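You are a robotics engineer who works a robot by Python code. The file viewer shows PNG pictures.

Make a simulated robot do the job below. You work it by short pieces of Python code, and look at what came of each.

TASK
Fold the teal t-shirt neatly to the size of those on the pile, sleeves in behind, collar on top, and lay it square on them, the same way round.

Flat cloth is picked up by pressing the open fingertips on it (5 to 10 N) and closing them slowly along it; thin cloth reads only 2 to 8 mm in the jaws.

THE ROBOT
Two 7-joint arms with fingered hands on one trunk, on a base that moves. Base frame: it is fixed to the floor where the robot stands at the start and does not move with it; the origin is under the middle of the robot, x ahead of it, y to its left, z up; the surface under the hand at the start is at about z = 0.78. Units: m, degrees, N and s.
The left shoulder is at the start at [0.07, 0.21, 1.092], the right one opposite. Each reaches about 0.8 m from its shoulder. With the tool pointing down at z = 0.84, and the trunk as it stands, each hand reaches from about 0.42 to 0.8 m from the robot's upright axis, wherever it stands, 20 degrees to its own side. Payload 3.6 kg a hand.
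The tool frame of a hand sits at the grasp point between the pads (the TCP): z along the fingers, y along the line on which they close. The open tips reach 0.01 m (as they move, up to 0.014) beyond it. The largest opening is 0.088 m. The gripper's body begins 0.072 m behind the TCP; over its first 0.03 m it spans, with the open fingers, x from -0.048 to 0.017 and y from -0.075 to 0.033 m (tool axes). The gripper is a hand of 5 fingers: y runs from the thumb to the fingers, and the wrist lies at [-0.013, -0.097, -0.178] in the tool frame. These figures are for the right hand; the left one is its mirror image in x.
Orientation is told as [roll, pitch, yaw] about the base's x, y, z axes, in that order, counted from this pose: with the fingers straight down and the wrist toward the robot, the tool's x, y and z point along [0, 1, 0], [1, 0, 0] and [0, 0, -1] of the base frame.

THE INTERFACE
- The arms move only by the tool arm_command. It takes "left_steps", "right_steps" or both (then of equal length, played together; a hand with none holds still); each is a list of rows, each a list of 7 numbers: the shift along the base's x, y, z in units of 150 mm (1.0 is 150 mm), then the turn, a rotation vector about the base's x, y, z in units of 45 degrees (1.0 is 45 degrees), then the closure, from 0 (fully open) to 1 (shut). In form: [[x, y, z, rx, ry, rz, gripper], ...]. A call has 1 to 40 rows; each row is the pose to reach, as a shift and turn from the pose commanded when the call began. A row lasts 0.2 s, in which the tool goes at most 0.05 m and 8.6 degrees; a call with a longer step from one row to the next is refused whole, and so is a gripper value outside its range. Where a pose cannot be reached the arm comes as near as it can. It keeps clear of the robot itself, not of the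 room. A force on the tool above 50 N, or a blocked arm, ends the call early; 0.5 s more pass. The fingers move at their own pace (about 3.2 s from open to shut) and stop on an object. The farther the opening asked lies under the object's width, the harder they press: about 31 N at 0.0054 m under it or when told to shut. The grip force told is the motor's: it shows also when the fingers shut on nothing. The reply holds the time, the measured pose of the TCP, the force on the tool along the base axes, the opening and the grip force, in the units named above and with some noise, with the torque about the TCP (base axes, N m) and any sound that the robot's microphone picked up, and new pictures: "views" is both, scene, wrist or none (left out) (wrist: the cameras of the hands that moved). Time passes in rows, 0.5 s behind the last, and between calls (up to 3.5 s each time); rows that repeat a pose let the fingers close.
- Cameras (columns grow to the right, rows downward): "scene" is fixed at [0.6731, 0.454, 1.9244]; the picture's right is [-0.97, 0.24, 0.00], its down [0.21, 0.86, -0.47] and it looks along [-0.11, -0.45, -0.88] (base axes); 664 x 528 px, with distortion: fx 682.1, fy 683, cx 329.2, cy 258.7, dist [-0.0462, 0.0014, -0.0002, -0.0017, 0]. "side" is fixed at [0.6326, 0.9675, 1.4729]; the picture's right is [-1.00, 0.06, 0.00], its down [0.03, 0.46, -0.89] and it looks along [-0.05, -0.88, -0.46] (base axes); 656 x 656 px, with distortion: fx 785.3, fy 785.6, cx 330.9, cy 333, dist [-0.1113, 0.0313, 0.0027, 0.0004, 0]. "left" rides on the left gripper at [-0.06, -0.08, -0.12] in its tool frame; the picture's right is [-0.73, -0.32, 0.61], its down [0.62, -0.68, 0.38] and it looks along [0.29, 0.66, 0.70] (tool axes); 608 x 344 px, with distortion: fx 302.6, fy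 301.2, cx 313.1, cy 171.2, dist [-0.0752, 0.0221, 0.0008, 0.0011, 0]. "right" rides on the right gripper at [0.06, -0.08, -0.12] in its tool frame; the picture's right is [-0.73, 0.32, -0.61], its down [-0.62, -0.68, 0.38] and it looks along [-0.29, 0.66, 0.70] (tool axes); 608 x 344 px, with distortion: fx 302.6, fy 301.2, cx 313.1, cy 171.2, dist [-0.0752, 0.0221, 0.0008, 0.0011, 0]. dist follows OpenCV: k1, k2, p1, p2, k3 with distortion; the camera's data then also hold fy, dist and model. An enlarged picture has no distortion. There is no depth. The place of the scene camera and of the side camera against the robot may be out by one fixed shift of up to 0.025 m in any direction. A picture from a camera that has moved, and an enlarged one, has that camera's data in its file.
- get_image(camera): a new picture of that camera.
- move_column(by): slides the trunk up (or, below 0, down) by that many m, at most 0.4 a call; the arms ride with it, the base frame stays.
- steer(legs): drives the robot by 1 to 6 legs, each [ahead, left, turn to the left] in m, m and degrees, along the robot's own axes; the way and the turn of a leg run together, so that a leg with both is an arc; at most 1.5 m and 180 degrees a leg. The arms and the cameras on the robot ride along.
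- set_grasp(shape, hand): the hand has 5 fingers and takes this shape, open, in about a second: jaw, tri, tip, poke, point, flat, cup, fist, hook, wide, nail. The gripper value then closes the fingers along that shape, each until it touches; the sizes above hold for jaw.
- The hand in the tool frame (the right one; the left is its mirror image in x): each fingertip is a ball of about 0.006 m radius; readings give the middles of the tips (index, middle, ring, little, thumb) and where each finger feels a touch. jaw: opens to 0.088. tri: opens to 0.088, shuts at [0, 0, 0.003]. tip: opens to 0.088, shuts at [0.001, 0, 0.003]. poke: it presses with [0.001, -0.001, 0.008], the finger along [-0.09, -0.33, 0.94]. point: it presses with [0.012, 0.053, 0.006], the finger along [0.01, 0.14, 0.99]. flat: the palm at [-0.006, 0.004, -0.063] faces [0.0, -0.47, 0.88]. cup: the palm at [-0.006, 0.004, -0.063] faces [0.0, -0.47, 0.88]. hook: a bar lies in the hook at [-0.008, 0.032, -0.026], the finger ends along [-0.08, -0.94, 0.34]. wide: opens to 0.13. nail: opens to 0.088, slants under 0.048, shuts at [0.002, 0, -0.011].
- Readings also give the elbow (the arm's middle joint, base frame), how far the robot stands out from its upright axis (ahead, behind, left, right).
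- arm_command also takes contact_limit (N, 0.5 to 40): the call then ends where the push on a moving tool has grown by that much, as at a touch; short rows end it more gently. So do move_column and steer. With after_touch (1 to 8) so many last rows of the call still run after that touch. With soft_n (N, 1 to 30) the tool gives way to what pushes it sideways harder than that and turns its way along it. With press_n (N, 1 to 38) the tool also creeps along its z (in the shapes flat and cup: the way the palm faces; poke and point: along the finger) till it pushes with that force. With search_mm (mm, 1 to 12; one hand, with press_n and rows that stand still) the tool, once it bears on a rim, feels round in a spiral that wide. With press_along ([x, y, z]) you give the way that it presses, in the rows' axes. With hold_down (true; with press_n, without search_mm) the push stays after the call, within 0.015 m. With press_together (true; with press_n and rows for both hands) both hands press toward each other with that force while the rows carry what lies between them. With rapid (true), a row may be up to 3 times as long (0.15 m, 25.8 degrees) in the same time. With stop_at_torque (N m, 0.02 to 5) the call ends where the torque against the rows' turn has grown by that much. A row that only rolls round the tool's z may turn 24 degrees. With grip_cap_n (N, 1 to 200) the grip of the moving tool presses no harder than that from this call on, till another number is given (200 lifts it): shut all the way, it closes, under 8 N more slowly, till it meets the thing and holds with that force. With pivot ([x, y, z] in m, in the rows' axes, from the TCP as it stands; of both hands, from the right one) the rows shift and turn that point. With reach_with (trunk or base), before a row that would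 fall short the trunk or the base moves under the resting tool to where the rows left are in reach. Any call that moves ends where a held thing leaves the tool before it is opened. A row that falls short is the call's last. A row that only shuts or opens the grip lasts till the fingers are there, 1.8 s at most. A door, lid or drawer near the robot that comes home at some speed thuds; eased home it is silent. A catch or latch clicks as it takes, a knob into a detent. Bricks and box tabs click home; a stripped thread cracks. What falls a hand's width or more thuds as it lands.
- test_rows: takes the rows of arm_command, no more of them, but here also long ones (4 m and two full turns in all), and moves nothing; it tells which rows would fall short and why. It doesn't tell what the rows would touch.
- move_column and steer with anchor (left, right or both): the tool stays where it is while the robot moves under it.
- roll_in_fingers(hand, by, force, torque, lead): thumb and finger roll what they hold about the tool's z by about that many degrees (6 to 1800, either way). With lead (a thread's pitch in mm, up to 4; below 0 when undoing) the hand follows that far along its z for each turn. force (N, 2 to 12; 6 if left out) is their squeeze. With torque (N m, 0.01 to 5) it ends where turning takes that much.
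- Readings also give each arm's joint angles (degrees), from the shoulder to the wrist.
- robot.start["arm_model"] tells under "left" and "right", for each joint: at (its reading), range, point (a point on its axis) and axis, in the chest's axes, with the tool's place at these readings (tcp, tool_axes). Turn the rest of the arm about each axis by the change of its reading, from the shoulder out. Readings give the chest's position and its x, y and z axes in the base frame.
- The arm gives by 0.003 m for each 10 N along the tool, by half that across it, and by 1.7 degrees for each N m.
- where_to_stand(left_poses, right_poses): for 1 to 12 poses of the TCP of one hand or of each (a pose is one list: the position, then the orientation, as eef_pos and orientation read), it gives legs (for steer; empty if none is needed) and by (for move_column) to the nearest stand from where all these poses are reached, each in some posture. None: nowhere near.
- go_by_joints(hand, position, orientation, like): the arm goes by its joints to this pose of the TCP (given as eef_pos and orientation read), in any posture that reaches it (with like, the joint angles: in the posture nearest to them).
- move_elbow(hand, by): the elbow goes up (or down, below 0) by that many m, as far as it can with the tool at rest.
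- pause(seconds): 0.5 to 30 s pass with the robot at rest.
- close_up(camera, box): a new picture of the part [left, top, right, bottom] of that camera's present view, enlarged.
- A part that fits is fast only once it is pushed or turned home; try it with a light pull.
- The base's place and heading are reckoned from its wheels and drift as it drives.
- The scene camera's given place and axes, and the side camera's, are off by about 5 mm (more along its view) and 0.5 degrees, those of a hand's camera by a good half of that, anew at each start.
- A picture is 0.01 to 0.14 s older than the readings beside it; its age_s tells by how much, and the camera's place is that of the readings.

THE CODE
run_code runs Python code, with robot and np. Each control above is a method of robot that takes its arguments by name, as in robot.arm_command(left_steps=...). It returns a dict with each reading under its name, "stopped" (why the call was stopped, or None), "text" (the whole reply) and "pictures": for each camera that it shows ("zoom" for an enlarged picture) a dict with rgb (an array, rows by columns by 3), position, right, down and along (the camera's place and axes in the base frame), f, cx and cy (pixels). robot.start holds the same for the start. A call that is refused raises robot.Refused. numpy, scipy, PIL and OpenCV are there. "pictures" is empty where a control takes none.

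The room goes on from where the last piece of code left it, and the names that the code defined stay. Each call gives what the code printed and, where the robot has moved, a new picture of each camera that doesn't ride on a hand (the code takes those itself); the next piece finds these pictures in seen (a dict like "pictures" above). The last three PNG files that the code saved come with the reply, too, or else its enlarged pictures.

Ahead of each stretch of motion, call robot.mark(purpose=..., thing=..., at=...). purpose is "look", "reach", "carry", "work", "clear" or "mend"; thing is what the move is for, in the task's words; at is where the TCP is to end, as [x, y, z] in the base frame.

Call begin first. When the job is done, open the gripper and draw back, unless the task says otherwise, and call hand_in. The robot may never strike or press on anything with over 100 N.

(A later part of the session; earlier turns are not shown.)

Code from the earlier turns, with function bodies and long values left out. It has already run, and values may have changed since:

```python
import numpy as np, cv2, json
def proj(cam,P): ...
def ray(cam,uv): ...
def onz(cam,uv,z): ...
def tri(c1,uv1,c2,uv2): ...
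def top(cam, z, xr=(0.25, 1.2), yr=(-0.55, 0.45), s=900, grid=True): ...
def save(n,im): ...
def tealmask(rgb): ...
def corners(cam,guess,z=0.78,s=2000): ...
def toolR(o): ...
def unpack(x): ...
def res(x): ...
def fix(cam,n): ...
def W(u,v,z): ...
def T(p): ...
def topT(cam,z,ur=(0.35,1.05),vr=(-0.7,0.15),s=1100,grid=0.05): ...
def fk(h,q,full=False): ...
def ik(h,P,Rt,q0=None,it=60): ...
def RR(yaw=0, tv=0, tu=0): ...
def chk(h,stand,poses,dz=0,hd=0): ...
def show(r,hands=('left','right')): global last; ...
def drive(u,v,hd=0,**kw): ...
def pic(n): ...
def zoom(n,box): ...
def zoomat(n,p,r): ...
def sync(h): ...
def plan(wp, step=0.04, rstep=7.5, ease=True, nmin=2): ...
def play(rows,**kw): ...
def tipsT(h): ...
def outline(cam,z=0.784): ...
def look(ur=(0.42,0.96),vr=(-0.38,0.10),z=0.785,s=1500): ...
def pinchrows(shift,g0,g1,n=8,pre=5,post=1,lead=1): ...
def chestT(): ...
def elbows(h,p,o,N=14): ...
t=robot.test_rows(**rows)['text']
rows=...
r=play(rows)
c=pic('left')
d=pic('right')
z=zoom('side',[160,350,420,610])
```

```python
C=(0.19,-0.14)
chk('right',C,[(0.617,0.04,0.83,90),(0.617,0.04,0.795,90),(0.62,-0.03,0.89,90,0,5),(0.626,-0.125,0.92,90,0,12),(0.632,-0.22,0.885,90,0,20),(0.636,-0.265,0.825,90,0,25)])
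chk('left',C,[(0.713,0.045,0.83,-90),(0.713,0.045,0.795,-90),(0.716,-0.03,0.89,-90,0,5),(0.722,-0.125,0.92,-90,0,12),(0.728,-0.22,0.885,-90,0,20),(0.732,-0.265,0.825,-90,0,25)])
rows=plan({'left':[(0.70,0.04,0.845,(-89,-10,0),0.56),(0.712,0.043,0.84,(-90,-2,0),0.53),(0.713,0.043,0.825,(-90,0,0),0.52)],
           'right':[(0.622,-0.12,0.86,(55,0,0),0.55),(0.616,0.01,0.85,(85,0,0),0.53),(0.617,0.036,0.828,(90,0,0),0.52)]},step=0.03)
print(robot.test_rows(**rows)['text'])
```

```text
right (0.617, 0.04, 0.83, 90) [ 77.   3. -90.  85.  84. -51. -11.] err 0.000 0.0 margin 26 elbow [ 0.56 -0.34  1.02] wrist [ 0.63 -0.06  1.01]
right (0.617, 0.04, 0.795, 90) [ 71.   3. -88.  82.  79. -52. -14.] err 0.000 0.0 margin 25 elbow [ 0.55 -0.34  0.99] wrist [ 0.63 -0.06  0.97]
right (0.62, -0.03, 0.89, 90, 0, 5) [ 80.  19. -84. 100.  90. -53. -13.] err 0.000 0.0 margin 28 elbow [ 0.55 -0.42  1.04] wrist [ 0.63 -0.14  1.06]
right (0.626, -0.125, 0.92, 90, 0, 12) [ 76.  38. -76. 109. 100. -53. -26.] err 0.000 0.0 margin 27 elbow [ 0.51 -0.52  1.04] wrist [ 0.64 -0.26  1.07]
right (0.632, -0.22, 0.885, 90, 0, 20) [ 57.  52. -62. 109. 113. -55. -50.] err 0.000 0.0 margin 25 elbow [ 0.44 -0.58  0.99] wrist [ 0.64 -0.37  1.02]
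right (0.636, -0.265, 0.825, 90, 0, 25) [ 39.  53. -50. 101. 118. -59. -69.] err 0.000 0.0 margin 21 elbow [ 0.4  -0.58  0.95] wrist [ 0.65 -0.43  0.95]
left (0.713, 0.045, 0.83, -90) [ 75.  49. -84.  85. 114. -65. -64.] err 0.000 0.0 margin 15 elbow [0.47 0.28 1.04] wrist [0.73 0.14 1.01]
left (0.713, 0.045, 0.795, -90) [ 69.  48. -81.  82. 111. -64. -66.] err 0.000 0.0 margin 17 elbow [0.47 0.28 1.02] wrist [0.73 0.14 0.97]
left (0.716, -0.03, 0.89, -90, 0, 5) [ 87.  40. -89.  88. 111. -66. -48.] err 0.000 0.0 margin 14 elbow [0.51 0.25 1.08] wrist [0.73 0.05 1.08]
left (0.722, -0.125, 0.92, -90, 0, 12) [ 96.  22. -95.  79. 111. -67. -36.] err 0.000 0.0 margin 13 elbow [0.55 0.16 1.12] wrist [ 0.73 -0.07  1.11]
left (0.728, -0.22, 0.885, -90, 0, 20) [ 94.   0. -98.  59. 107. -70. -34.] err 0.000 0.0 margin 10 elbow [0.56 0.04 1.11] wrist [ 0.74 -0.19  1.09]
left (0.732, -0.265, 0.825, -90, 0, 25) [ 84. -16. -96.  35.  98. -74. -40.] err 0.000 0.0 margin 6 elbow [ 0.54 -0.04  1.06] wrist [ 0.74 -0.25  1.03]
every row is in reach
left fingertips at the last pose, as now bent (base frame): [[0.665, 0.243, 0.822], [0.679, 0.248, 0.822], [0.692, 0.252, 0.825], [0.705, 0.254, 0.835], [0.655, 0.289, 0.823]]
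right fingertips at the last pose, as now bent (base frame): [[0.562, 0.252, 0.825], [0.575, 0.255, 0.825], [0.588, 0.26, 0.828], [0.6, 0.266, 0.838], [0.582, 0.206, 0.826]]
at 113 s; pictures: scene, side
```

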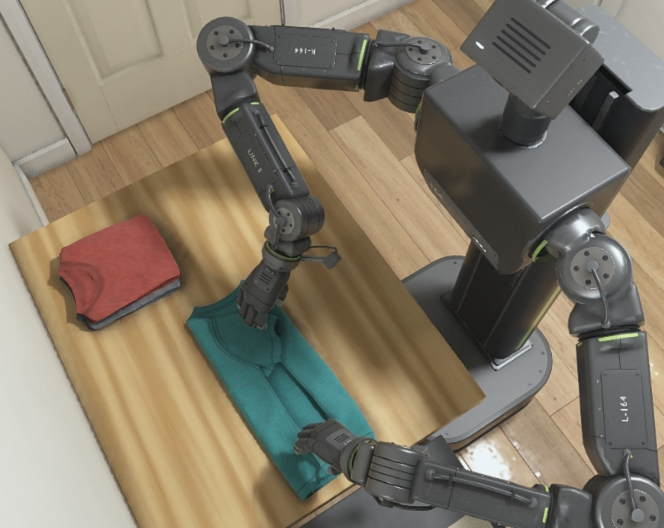

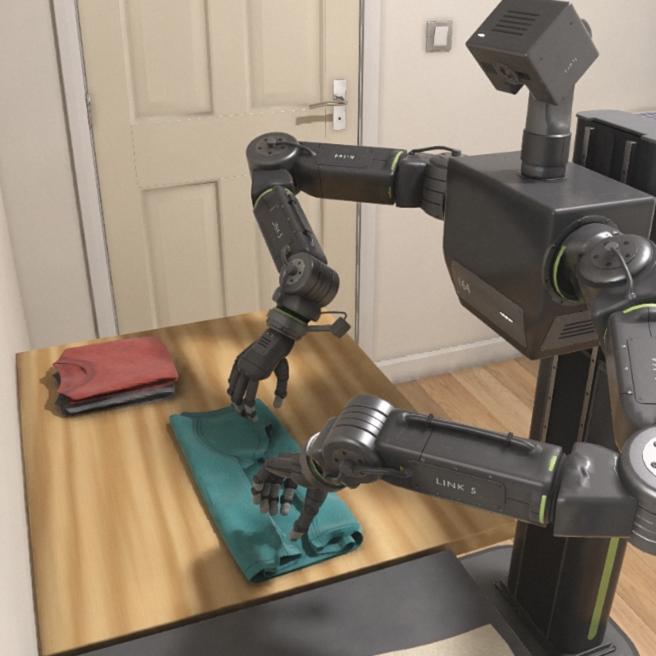

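```python
robot.mark(purpose='reach',thing='hem of the teal t-shirt',at=W(0.617,0.036,0.797).tolist())
r=play(rows); print('elbows',T(r['left_elbow']),T(r['right_elbow'])); print(tipsT('left').round(3),tipsT('right').round(3))
c=pic('left'); d=pic('right'); save('r.png',cv2.resize(np.vstack([c['rgb'],d['rgb']]),None,fx=1.4,fy=1.4)); save('s.png',zoomat('side',(0.665,0.04,0.80),0.10)['rgb'])
save('t.png',np.hstack([topT(x,0.783,(0.56,0.78),(-0.06,0.11),3000,0.02) for x in (c,d)]))
```

```text
t 115.6 stopped None base [0.2285, -0.0731, 18.3] chest [0.2286, -0.0687, 1.0925]
left uvz [0.7131 0.0444 0.8249] ori [-90.1  -0.2  -0.1] F [-0.4  0.3  0.5] w 0.0418 gf 0.0 q [65.8, 49.5, -70.2, 87.4, 106.0, -69.6, -60.7]
right uvz [0.6177 0.037  0.828 ] ori [90.2  0.  -0. ] F [ 0.3 -1.9 -1.5] w 0.0415 gf 0.1 q [92.4, 2.0, -108.4, 87.0, 99.9, -35.1, -10.4]
elbows [0.46819772 0.28577595 1.012     ] [ 0.56873597 -0.33366659  1.096     ]
[[0.708 0.018 0.821]
 [0.723 0.018 0.822]
 [0.736 0.018 0.825]
 [0.749 0.015 0.835]
 [0.714 0.072 0.823]] [[0.613 0.064 0.824]
 [0.627 0.064 0.824]
 [0.641 0.065 0.828]
 [0.654 0.065 0.838]
 [0.619 0.009 0.826]]
at 116 s; pictures: scene, side, r.png, s.png, t.png
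```

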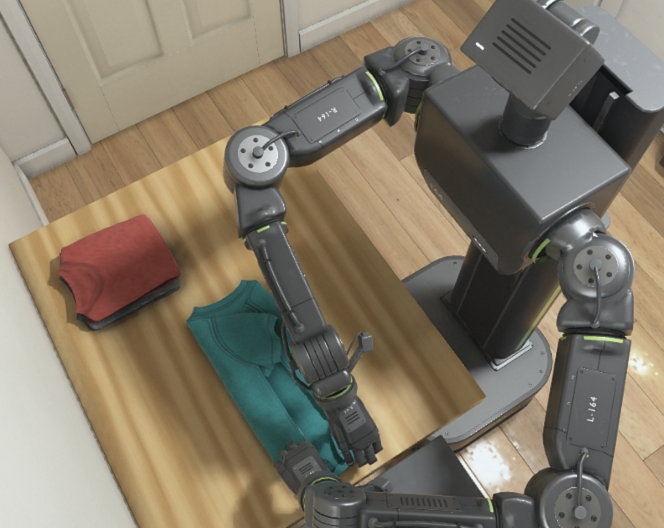

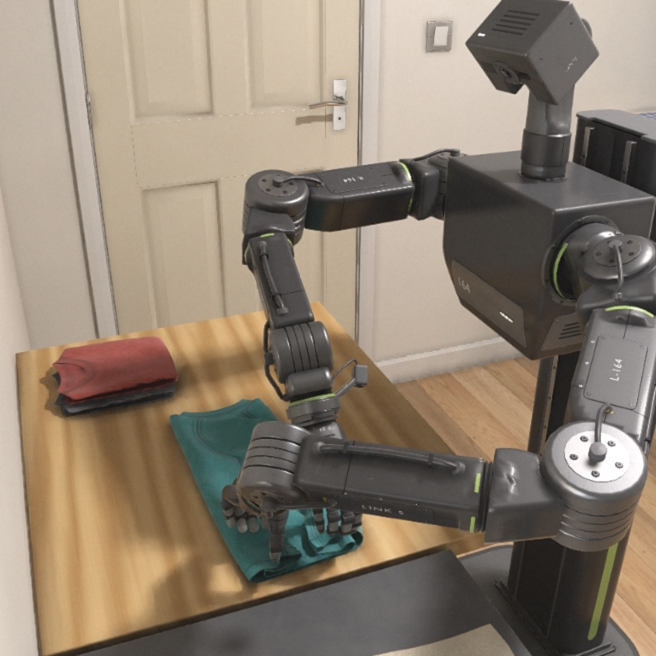

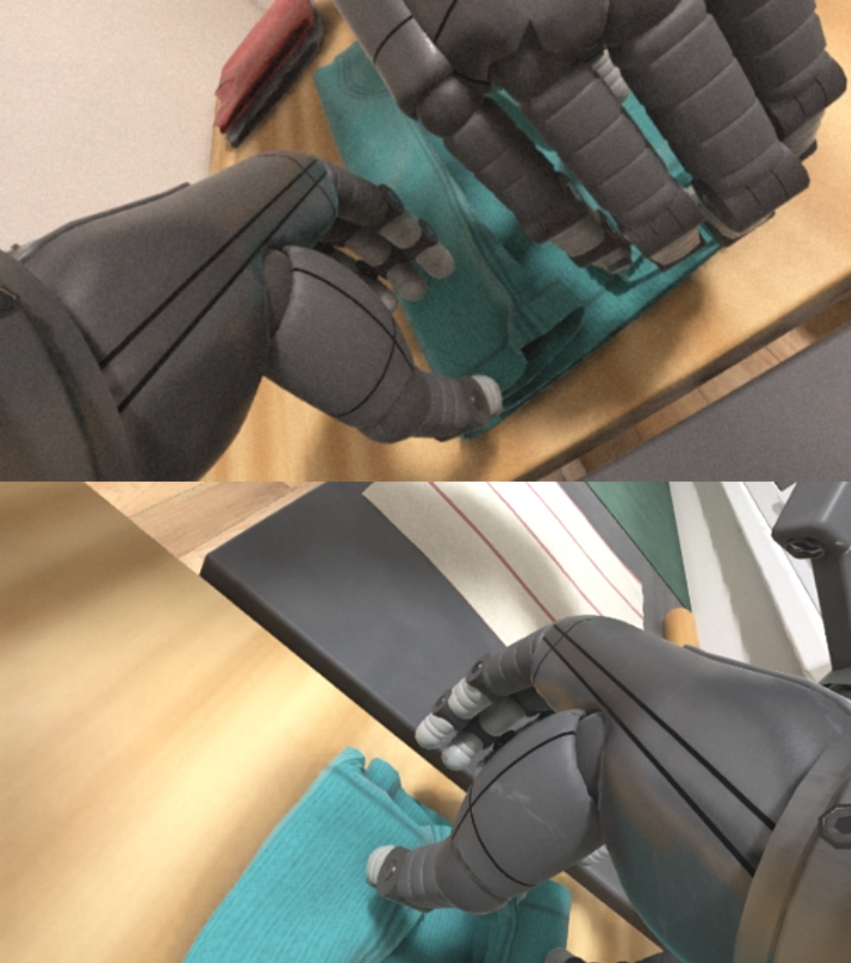

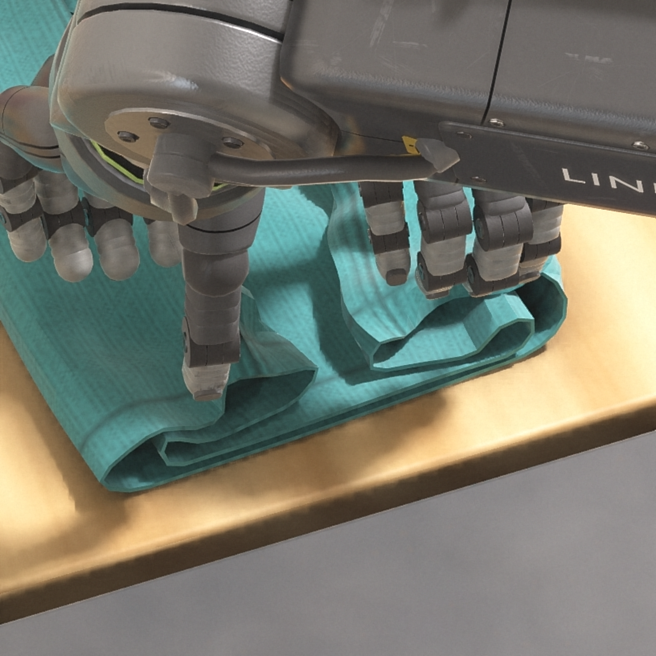

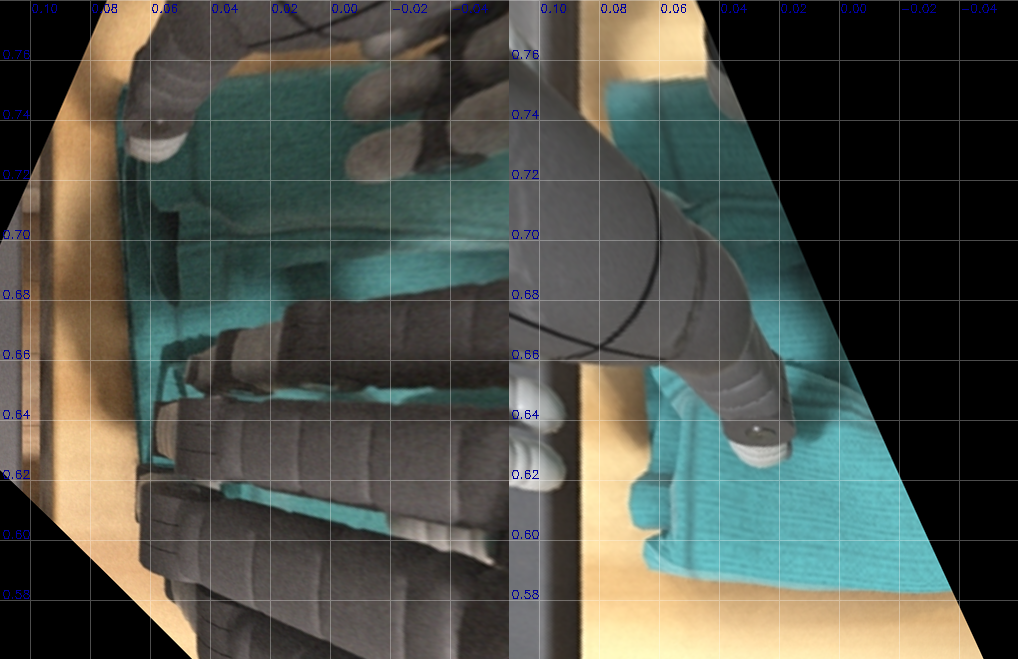

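```python
r=play(plan({'left':[(0.718,0.034,0.812,(-92,0,0),0.52),(0.718,0.034,0.799,(-92,0,0),0.52)],'right':[(0.619,0.028,0.814,(88,0,0),0.52),(0.619,0.028,0.799,(88,0,0),0.52)]},step=0.007))
robot.mark(purpose='work',thing='pinch the hem with both flaps',at=W(0.619,0.013,0.794).tolist())
r=play({'left_steps':pinchrows((0,-0.015,0),0.52,1.0,n=12,pre=5,post=2),'right_steps':pinchrows((0,-0.015,0),0.52,1.0,n=12,pre=5,post=2)},press_n=6,grip_cap_n=10)
print(r['left_fingertips'],r['right_fingertips'])
c=zoom('left',[230,130,430,320]); d=zoom('right',[200,130,400,320]); save('r.png',cv2.resize(np.vstack([c['rgb'],d['rgb']]),None,fx=1.4,fy=1.4))
save('s.png',zoomat('side',(0.665,0.03,0.80),0.09)['rgb'])
```

```text
t 117.3 stopped None base [0.2285, -0.0731, 18.3] chest [0.2287, -0.0687, 1.0927]
left uvz [0.7187 0.0353 0.7986] ori [-91.8  -0.1  -0.2] F [-1.4  0.3  0.6] w 0.0418 gf 0.2 q [65.0, 46.5, -72.7, 83.3, 106.3, -67.9, -64.6]
right uvz [0.6197 0.0291 0.7984] ori [87.9  0.1 -0.1] F [ 0.8 -2.4 -1.4] w 0.0415 gf 0.2 q [90.2, 2.4, -111.4, 86.9, 95.7, -31.8, -6.8]
t 121.3 stopped None base [0.2285, -0.0731, 18.3] chest [0.2273, -0.0692, 1.0928]
left uvz [0.7179 0.0205 0.792 ] ori [-91.8  -0.2  -0.2] F [-1.4  2.5  6.4] w 0.0112 gf 9.9 q [64.4, 44.7, -72.9, 83.0, 105.0, -66.7, -63.4]
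right uvz [0.6195 0.0148 0.7922] ori [87.9  0.1  0.2] F [1.5 0.4 6. ] w 0.0129 gf 10.1 q [89.3, 5.0, -111.7, 88.8, 94.6, -31.2, -7.4]
[[-0.0057, 0.0092, 0.002], [0.0093, 0.0097, 0.0022], [0.0237, 0.0062, 0.0015], [0.0356, 0.008, -0.0099], [-0.0014, -0.0063, 0.0015]] [[0.0052, 0.0121, 0.0028], [-0.0097, 0.0125, 0.0028], [-0.0232, 0.0091, 0.0007], [-0.0364, 0.0091, -0.0098], [0.0011, -0.0058, -0.0001]]
at 121 s; pictures: scene, side, r.png, s.png
```

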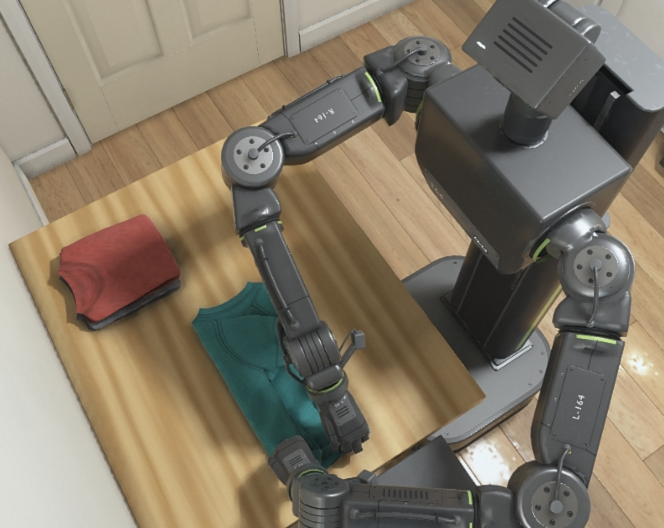

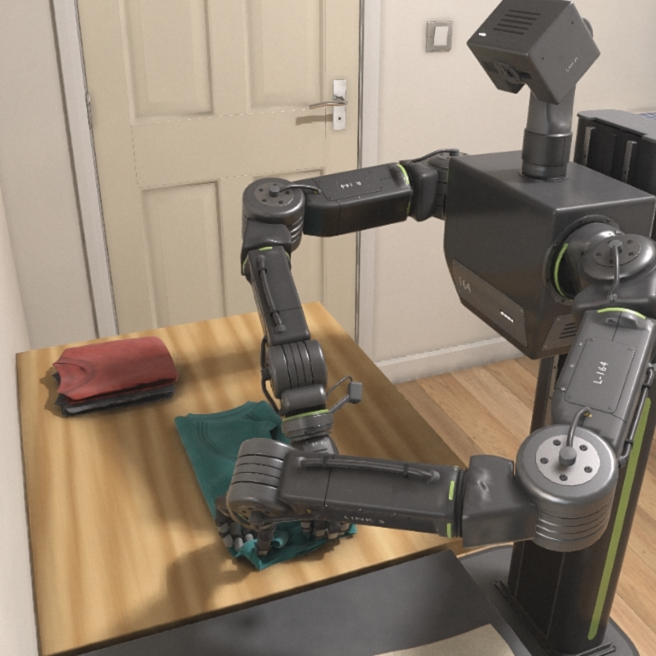

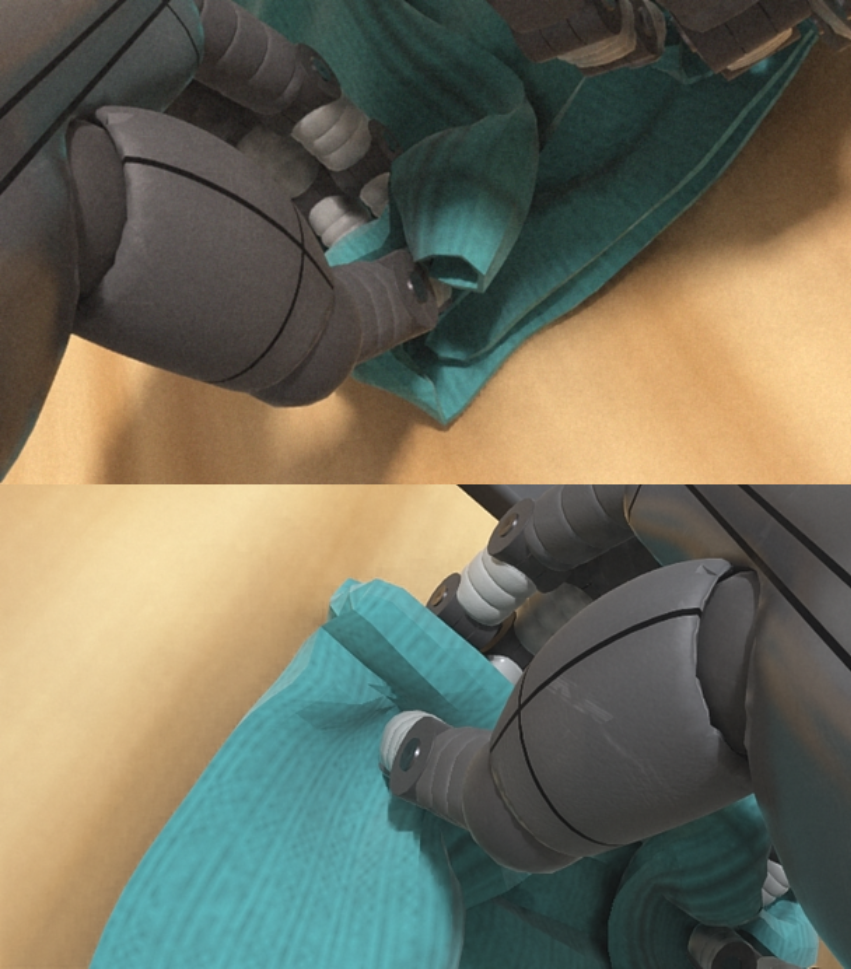

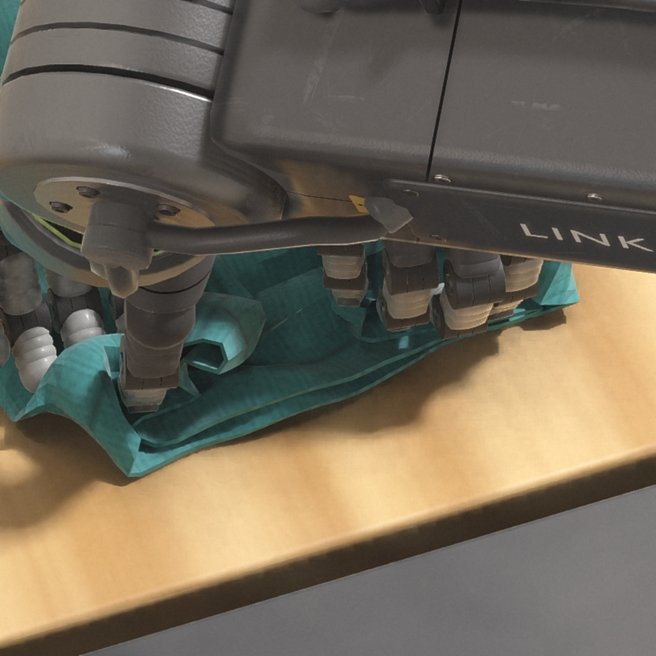

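```python
robot.mark(purpose='work',thing='fold the hem up to the collar',at=W(0.638,-0.265,0.825).tolist())
def half(pts): return {'right':[(0.6195-0.05*(v-0.015),v-0.003,z,(88,0,tu),1) for v,z,tu in pts],'left':[(0.718-0.05*(v-0.015),v+0.003,z,(-92,0,tu),1) for v,z,tu in pts]}
rows=plan(half([(0.008,0.835,0),(-0.03,0.888,4),(-0.095,0.918,10)]),step=0.016)
print(robot.test_rows(**rows)['text'][:200])
r=play(rows); print('elbows',T(r['left_elbow']),T(r['right_elbow']))
c=pic('left'); d=pic('right'); save('r.png',cv2.resize(np.vstack([c['rgb'],d['rgb']]),None,fx=1.4,fy=1.4)); save('s.png',zoom('side',[150,330,400,580])['rgb']); a,b=look()
```

```text
every row is in reach
left fingertips at the last pose, as now bent (base frame): [[0.713, 0.131, 0.912], [0.727, 0.134, 0.912], [0.741, 0.141, 0.913], [0.753, 0.141, 0.924], [0.713, 0.147, 0.916]]
ri
t 124.4 stopped None base [0.2285, -0.0731, 18.3] chest [0.2293, -0.0698, 1.0927]
right uvz [ 0.6248 -0.0996  0.915 ] ori [87.9  0.   9.6] F [ 0.3 -2.7 -1.8] w 0.0116 gf 10.1 q [96.2, 33.8, -100.5, 110.3, 107.8, -36.6, -20.8]
left uvz [ 0.7234 -0.0927  0.9153] ori [-92.2   0.1  10.1] F [-0.2  1.1 -0.7] w 0.0095 gf 10.3 q [91.3, 28.9, -89.0, 83.7, 108.0, -70.7, -39.7]
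  off right [-0.0002 -0.0016 -0.003 ]
elbows [0.5457178  0.19252554 1.1       ] [ 0.53023364 -0.49685842  1.117     ]
at 124 s; pictures: scene, side, r.png, s.png, top.png
```

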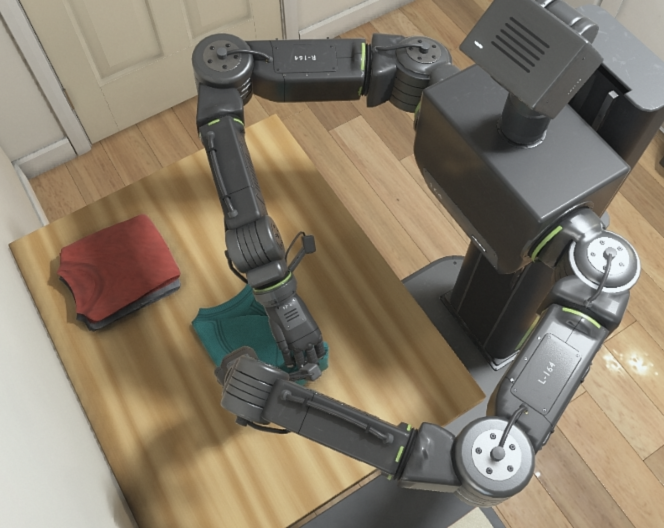

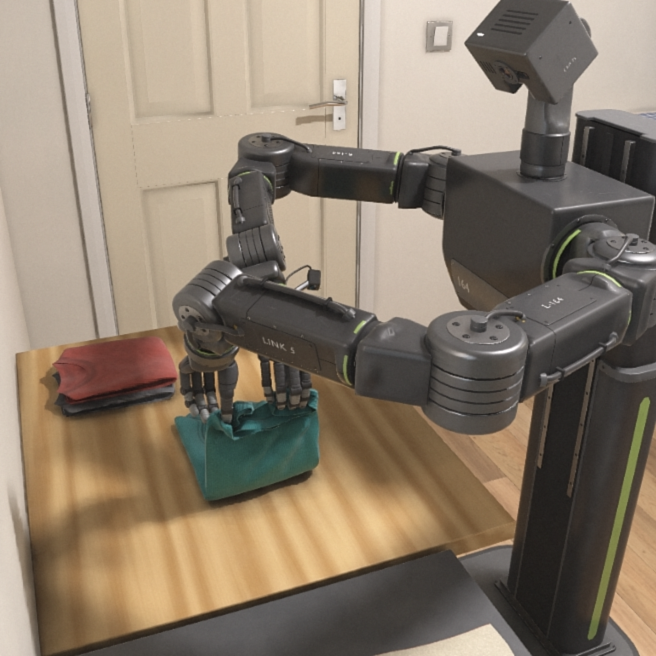

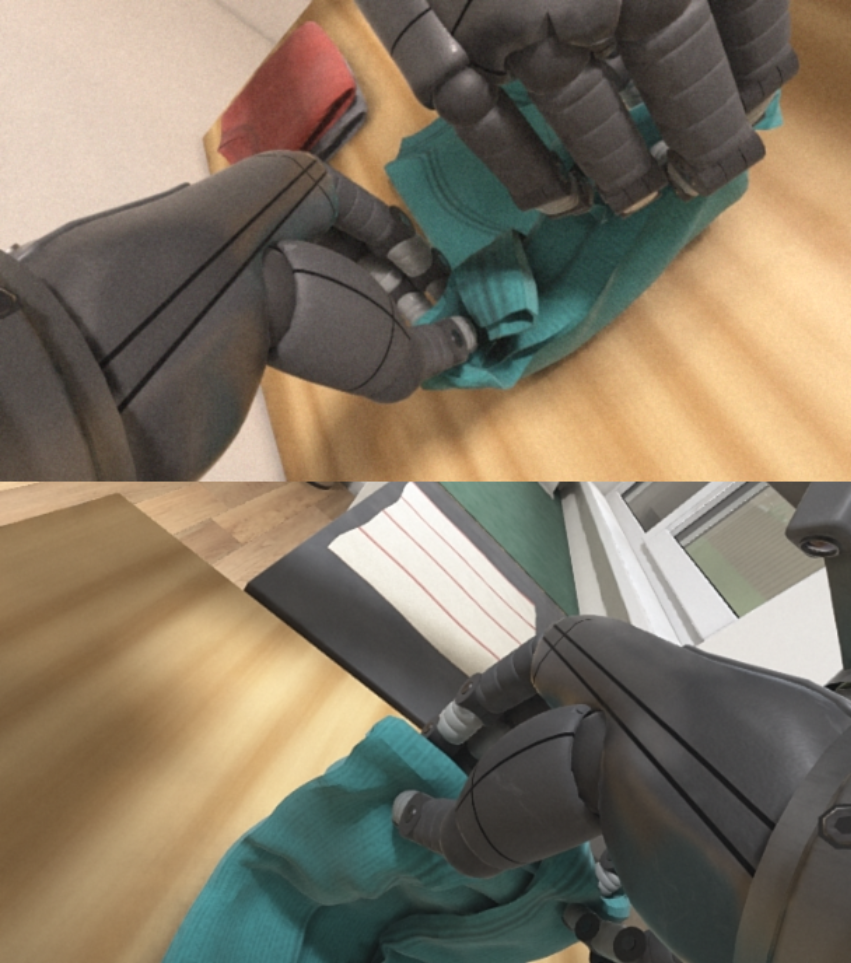

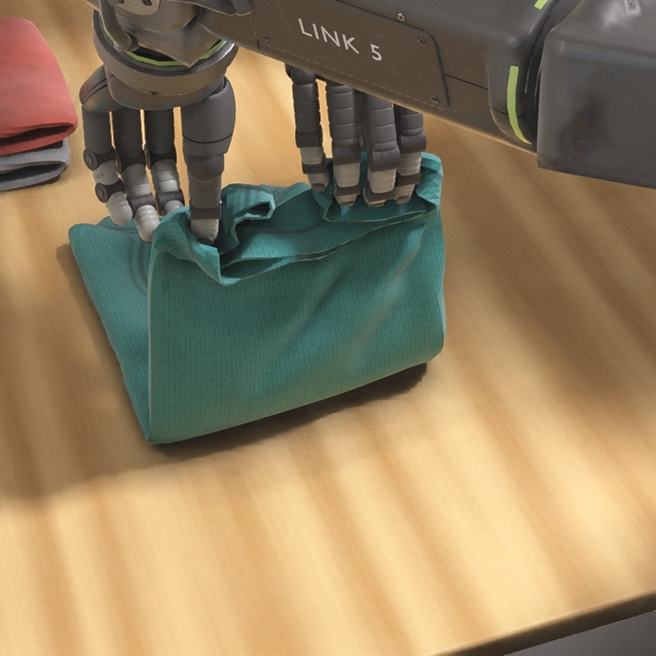

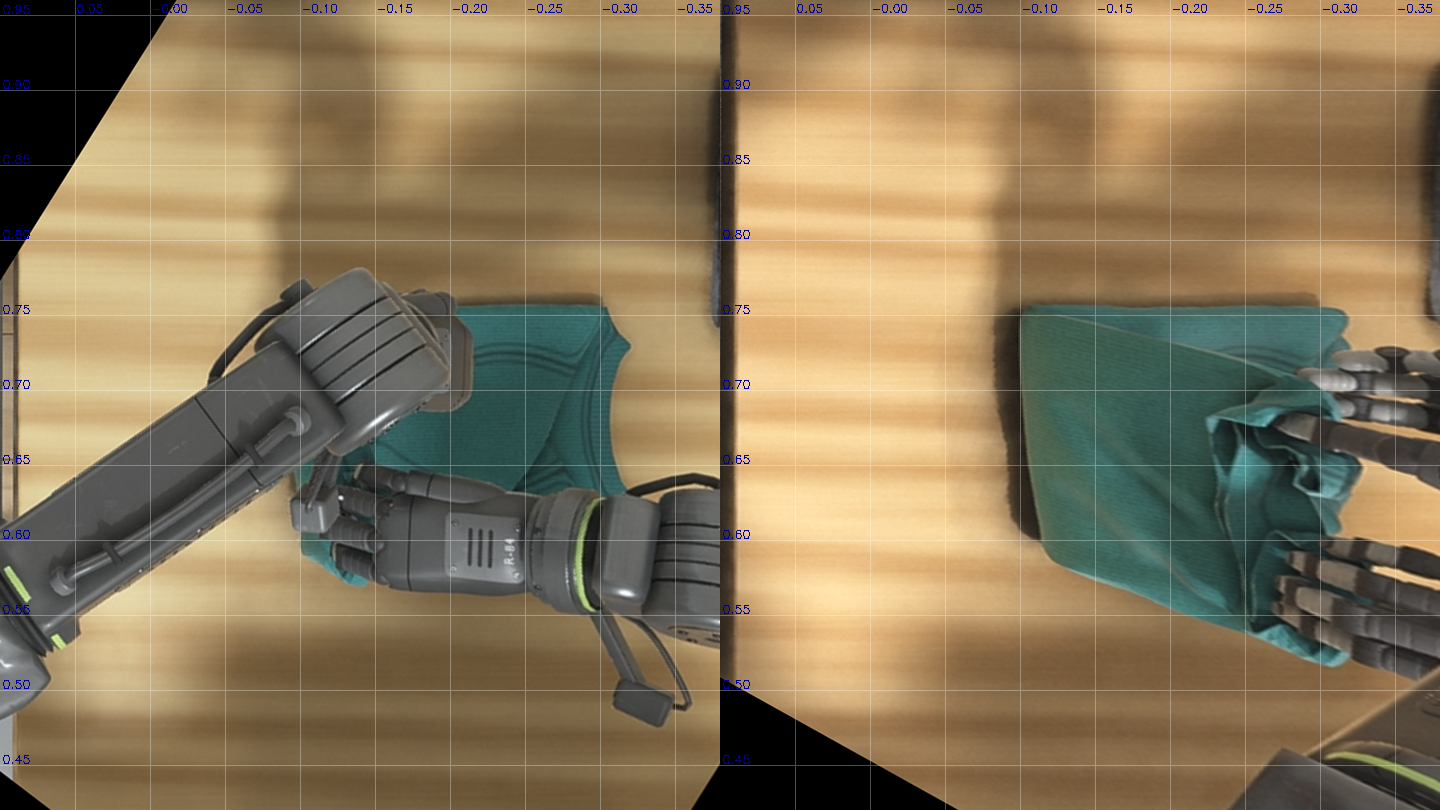

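```python
sync('left');sync('right')
rows=plan({'right':[(0.628,-0.165,0.905,(90,0,20),1),(0.631,-0.22,0.868,(90,0,30),1),(0.632,-0.248,0.828,(90,0,36),1)],
           'left':[(0.726,-0.160,0.905,(-90,0,16),1),(0.728,-0.217,0.868,(-90,0,23),1),(0.729,-0.246,0.828,(-90,0,27),1)]},step=0.016)
t=robot.test_rows(**rows)['text']; print(t[:300])
if t.startswith('every row'):
    r=play(rows); print('elbows',T(r['left_elbow']),T(r['right_elbow']))
    c=pic('left'); d=pic('right'); save('r.png',cv2.resize(np.vstack([c['rgb'],d['rgb']]),None,fx=1.4,fy=1.4)); save('s.png',zoom('side',[140,330,340,530])['rgb']); a,b=look()
```

```text
every row is in reach
left fingertips at the last pose, as now bent (base frame): [[0.767, -0.011, 0.822], [0.781, -0.008, 0.822], [0.793, 0.0, 0.825], [0.807, -0.002, 0.834], [0.767, 0.001, 0.83]]
right fingertips at the last pose, as now bent (base frame): [[0.67, -0.027, 0.832], [0.683, -0.023, 0
t 128.2 stopped None base [0.2285, -0.0731, 18.3] chest [0.2296, -0.0716, 1.0927]
right uvz [ 0.632 -0.248  0.828] ori [90.1 -0.3 36.3] F [ 0.  -5.9 -0.3] w 0.0112 gf 10.1 q [53.3, 58.6, -74.6, 100.7, 147.1, -46.5, -92.0]
left uvz [ 0.7297 -0.2461  0.8282] ori [-90.1   0.1  27. ] F [-0.1  1.4  0.3] w 0.0099 gf 9.6 q [86.6, -10.1, -98.2, 46.7, 98.4, -73.7, -34.1]
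elbows [ 0.55878025 -0.01206765  1.071     ] [ 0.41137975 -0.59747527  0.989     ]
at 128 s; pictures: scene, side, r.png, s.png, top.png
```

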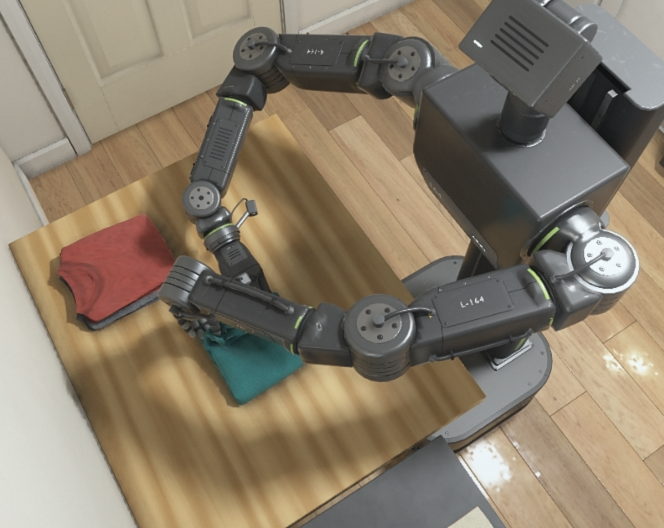

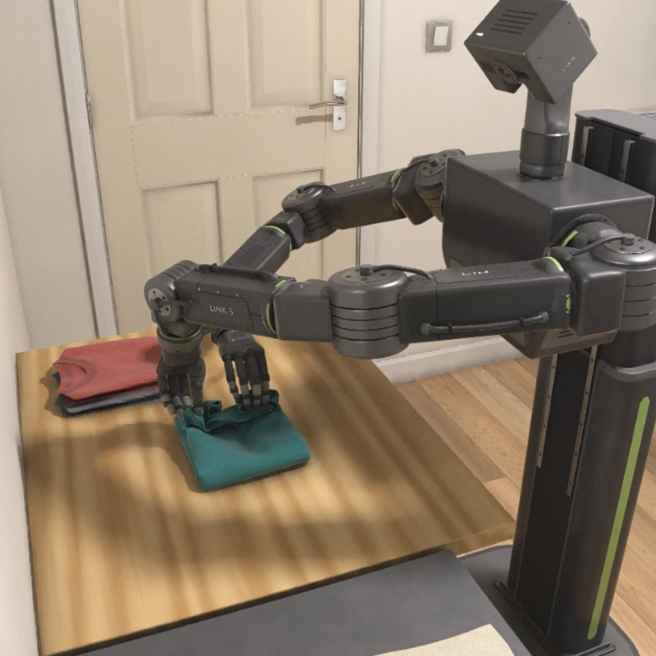

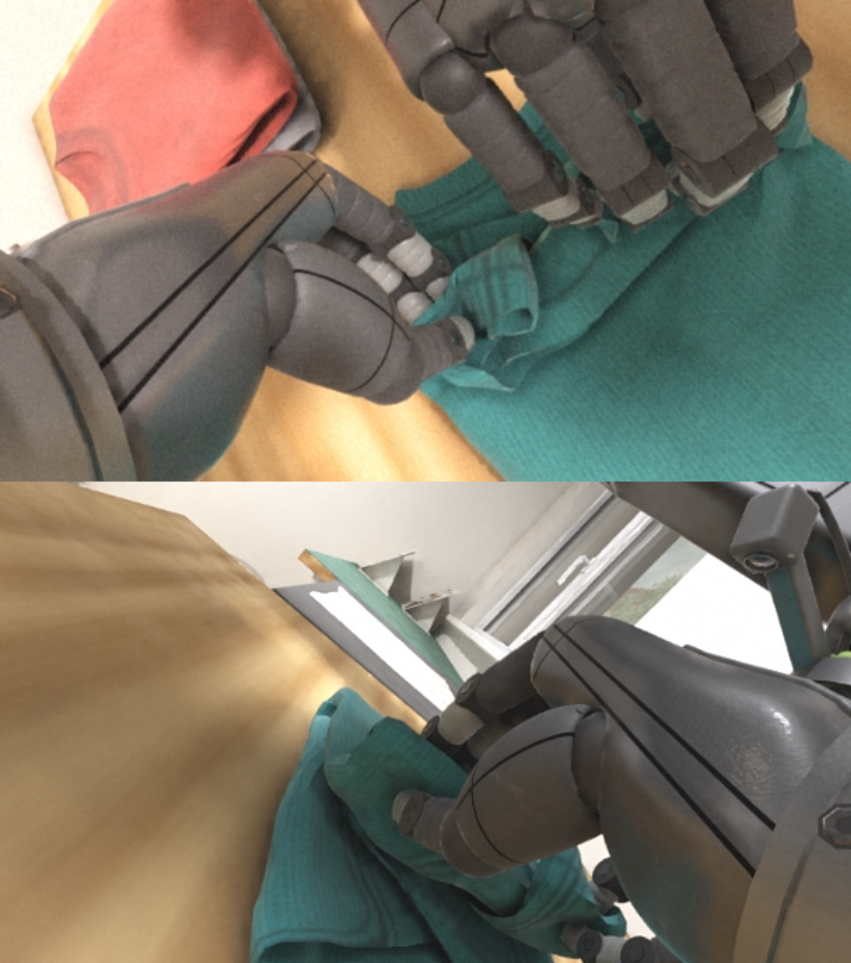

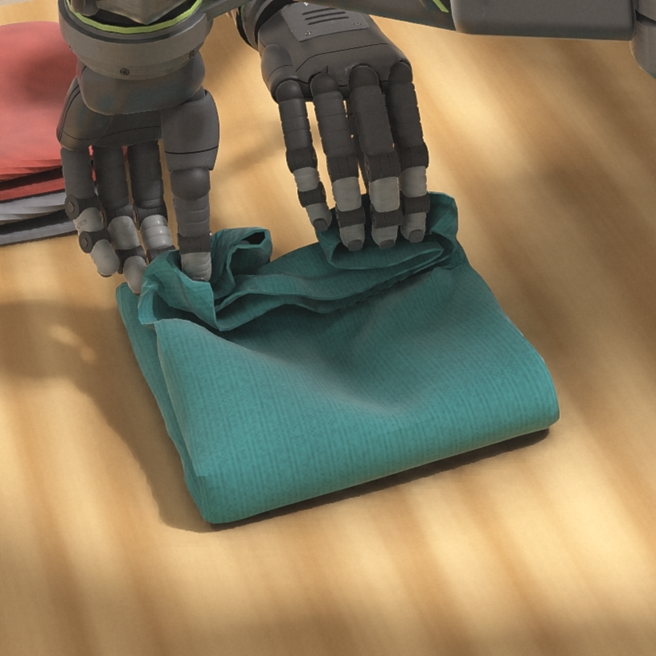

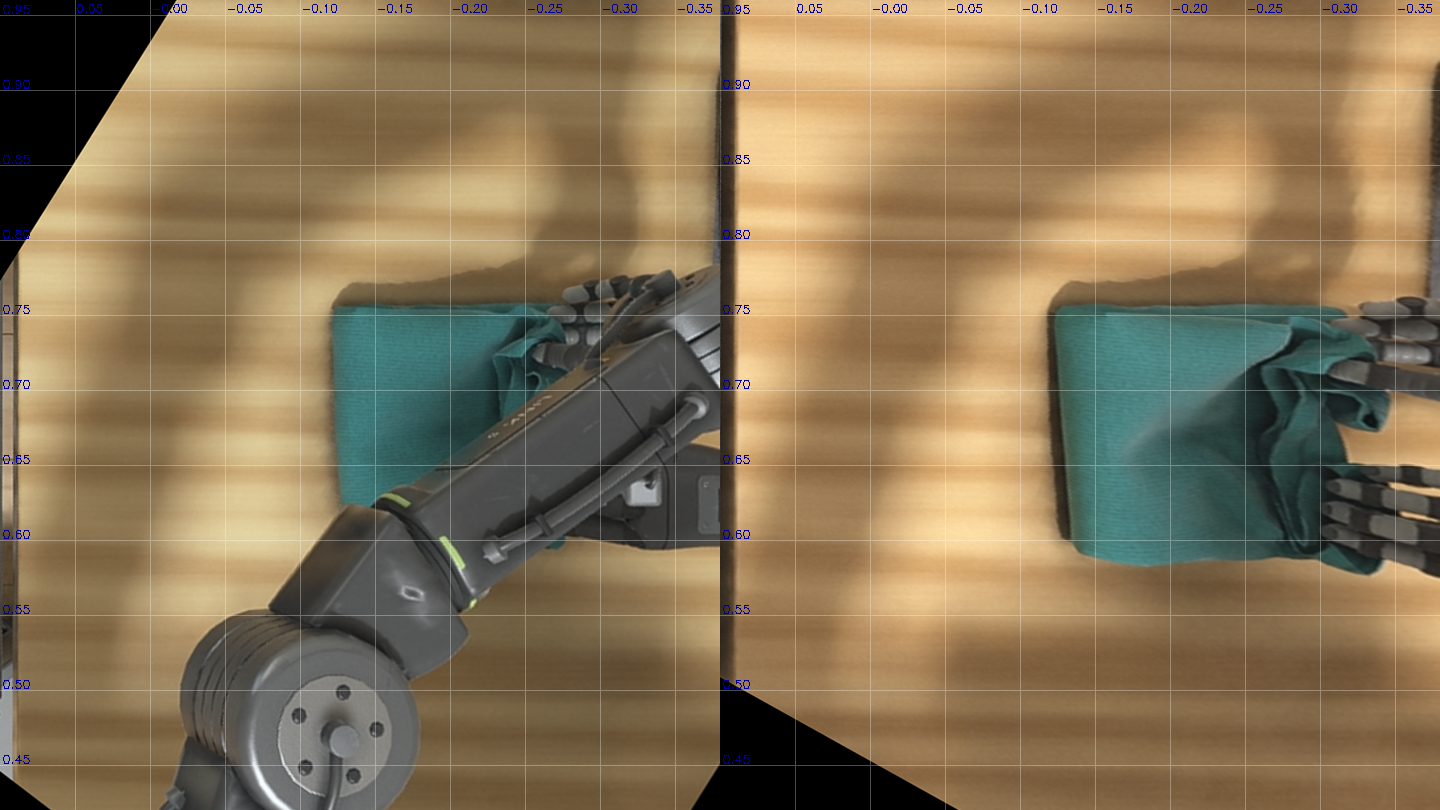

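```python
robot.mark(purpose='clear',thing='hem of the teal t-shirt',at=W(0.632,-0.32,0.835).tolist())
rows=plan({'right':[(0.632,-0.256,0.822,(90,0,30),0.82),(0.632,-0.275,0.818,(90,0,18),0.66),(0.632,-0.300,0.817,(90,0,8),0.66),(0.632,-0.318,0.832,(90,0,4),0.66)],
           'left':[(0.728,-0.254,0.822,(-90,0,23),0.82),(0.727,-0.273,0.818,(-90,0,15),0.66),(0.726,-0.298,0.817,(-90,0,8),0.66),(0.725,-0.314,0.834,(-90,0,4),0.66)]},step=0.006,rstep=4,ease=False)
t=robot.test_rows(**rows)['text']; print(t[:300],len(rows['left_steps']))
if t.startswith('every row'):
    r=play(rows); print('elbows',T(r['left_elbow']),T(r['right_elbow'])); print(r['left_fingertips'],r['right_fingertips'])
    c=pic('left'); d=pic('right'); save('r.png',cv2.resize(np.vstack([c['rgb'],d['rgb']]),None,fx=1.4,fy=1.4)); save('s.png',zoom('side',[140,330,340,530])['rgb']); a,b=look()
```

```text
every row is in reach
left fingertips at the last pose, as now bent (base frame): [[0.785, -0.079, 0.832], [0.799, -0.075, 0.832], [0.811, -0.066, 0.833], [0.824, -0.065, 0.844], [0.785, -0.064, 0.835]]
right fingertips at the last pose, as now bent (base frame): [[0.692, -0.093, 0.83], [0.705, -0.0 13
t 131.3 stopped None base [0.2285, -0.0731, 18.3] chest [0.2295, -0.0717, 1.0922]
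right uvz [ 0.6324 -0.318   0.8319] ori [90.  -0.1  4.4] F [-0.1 -2.2 -1.9] w 0.0292 gf 0.0 q [74.6, 63.2, -87.1, 108.1, 114.3, -55.0, -58.2]
left uvz [ 0.7253 -0.3141  0.8344] ori [-90.1  -0.2   4. ] F [-0.7  1.2 -0.3] w 0.0292 gf 0.0 q [81.4, -6.7, -90.1, 51.7, 102.0, -57.7, -37.6]
elbows [0.56035314 0.00532563 1.047     ] [ 0.41865914 -0.61043716  1.05      ]
[[-0.0052, 0.0196, 0.0026], [0.0091, 0.0207, 0.0029], [0.0246, 0.0211, 0.0007], [0.0353, 0.0231, -0.0101], [0.0001, -0.0208, 0.0019]] [[0.0052, 0.0208, 0.0034], [-0.009, 0.0219, 0.0029], [-0.0231, 0.0205, -0.0005], [-0.0352, 0.0227, -0.0097], [-0.0001, -0.0212, 0.0031]]
at 131 s; pictures: scene, side, r.png, s.png, top.png
```

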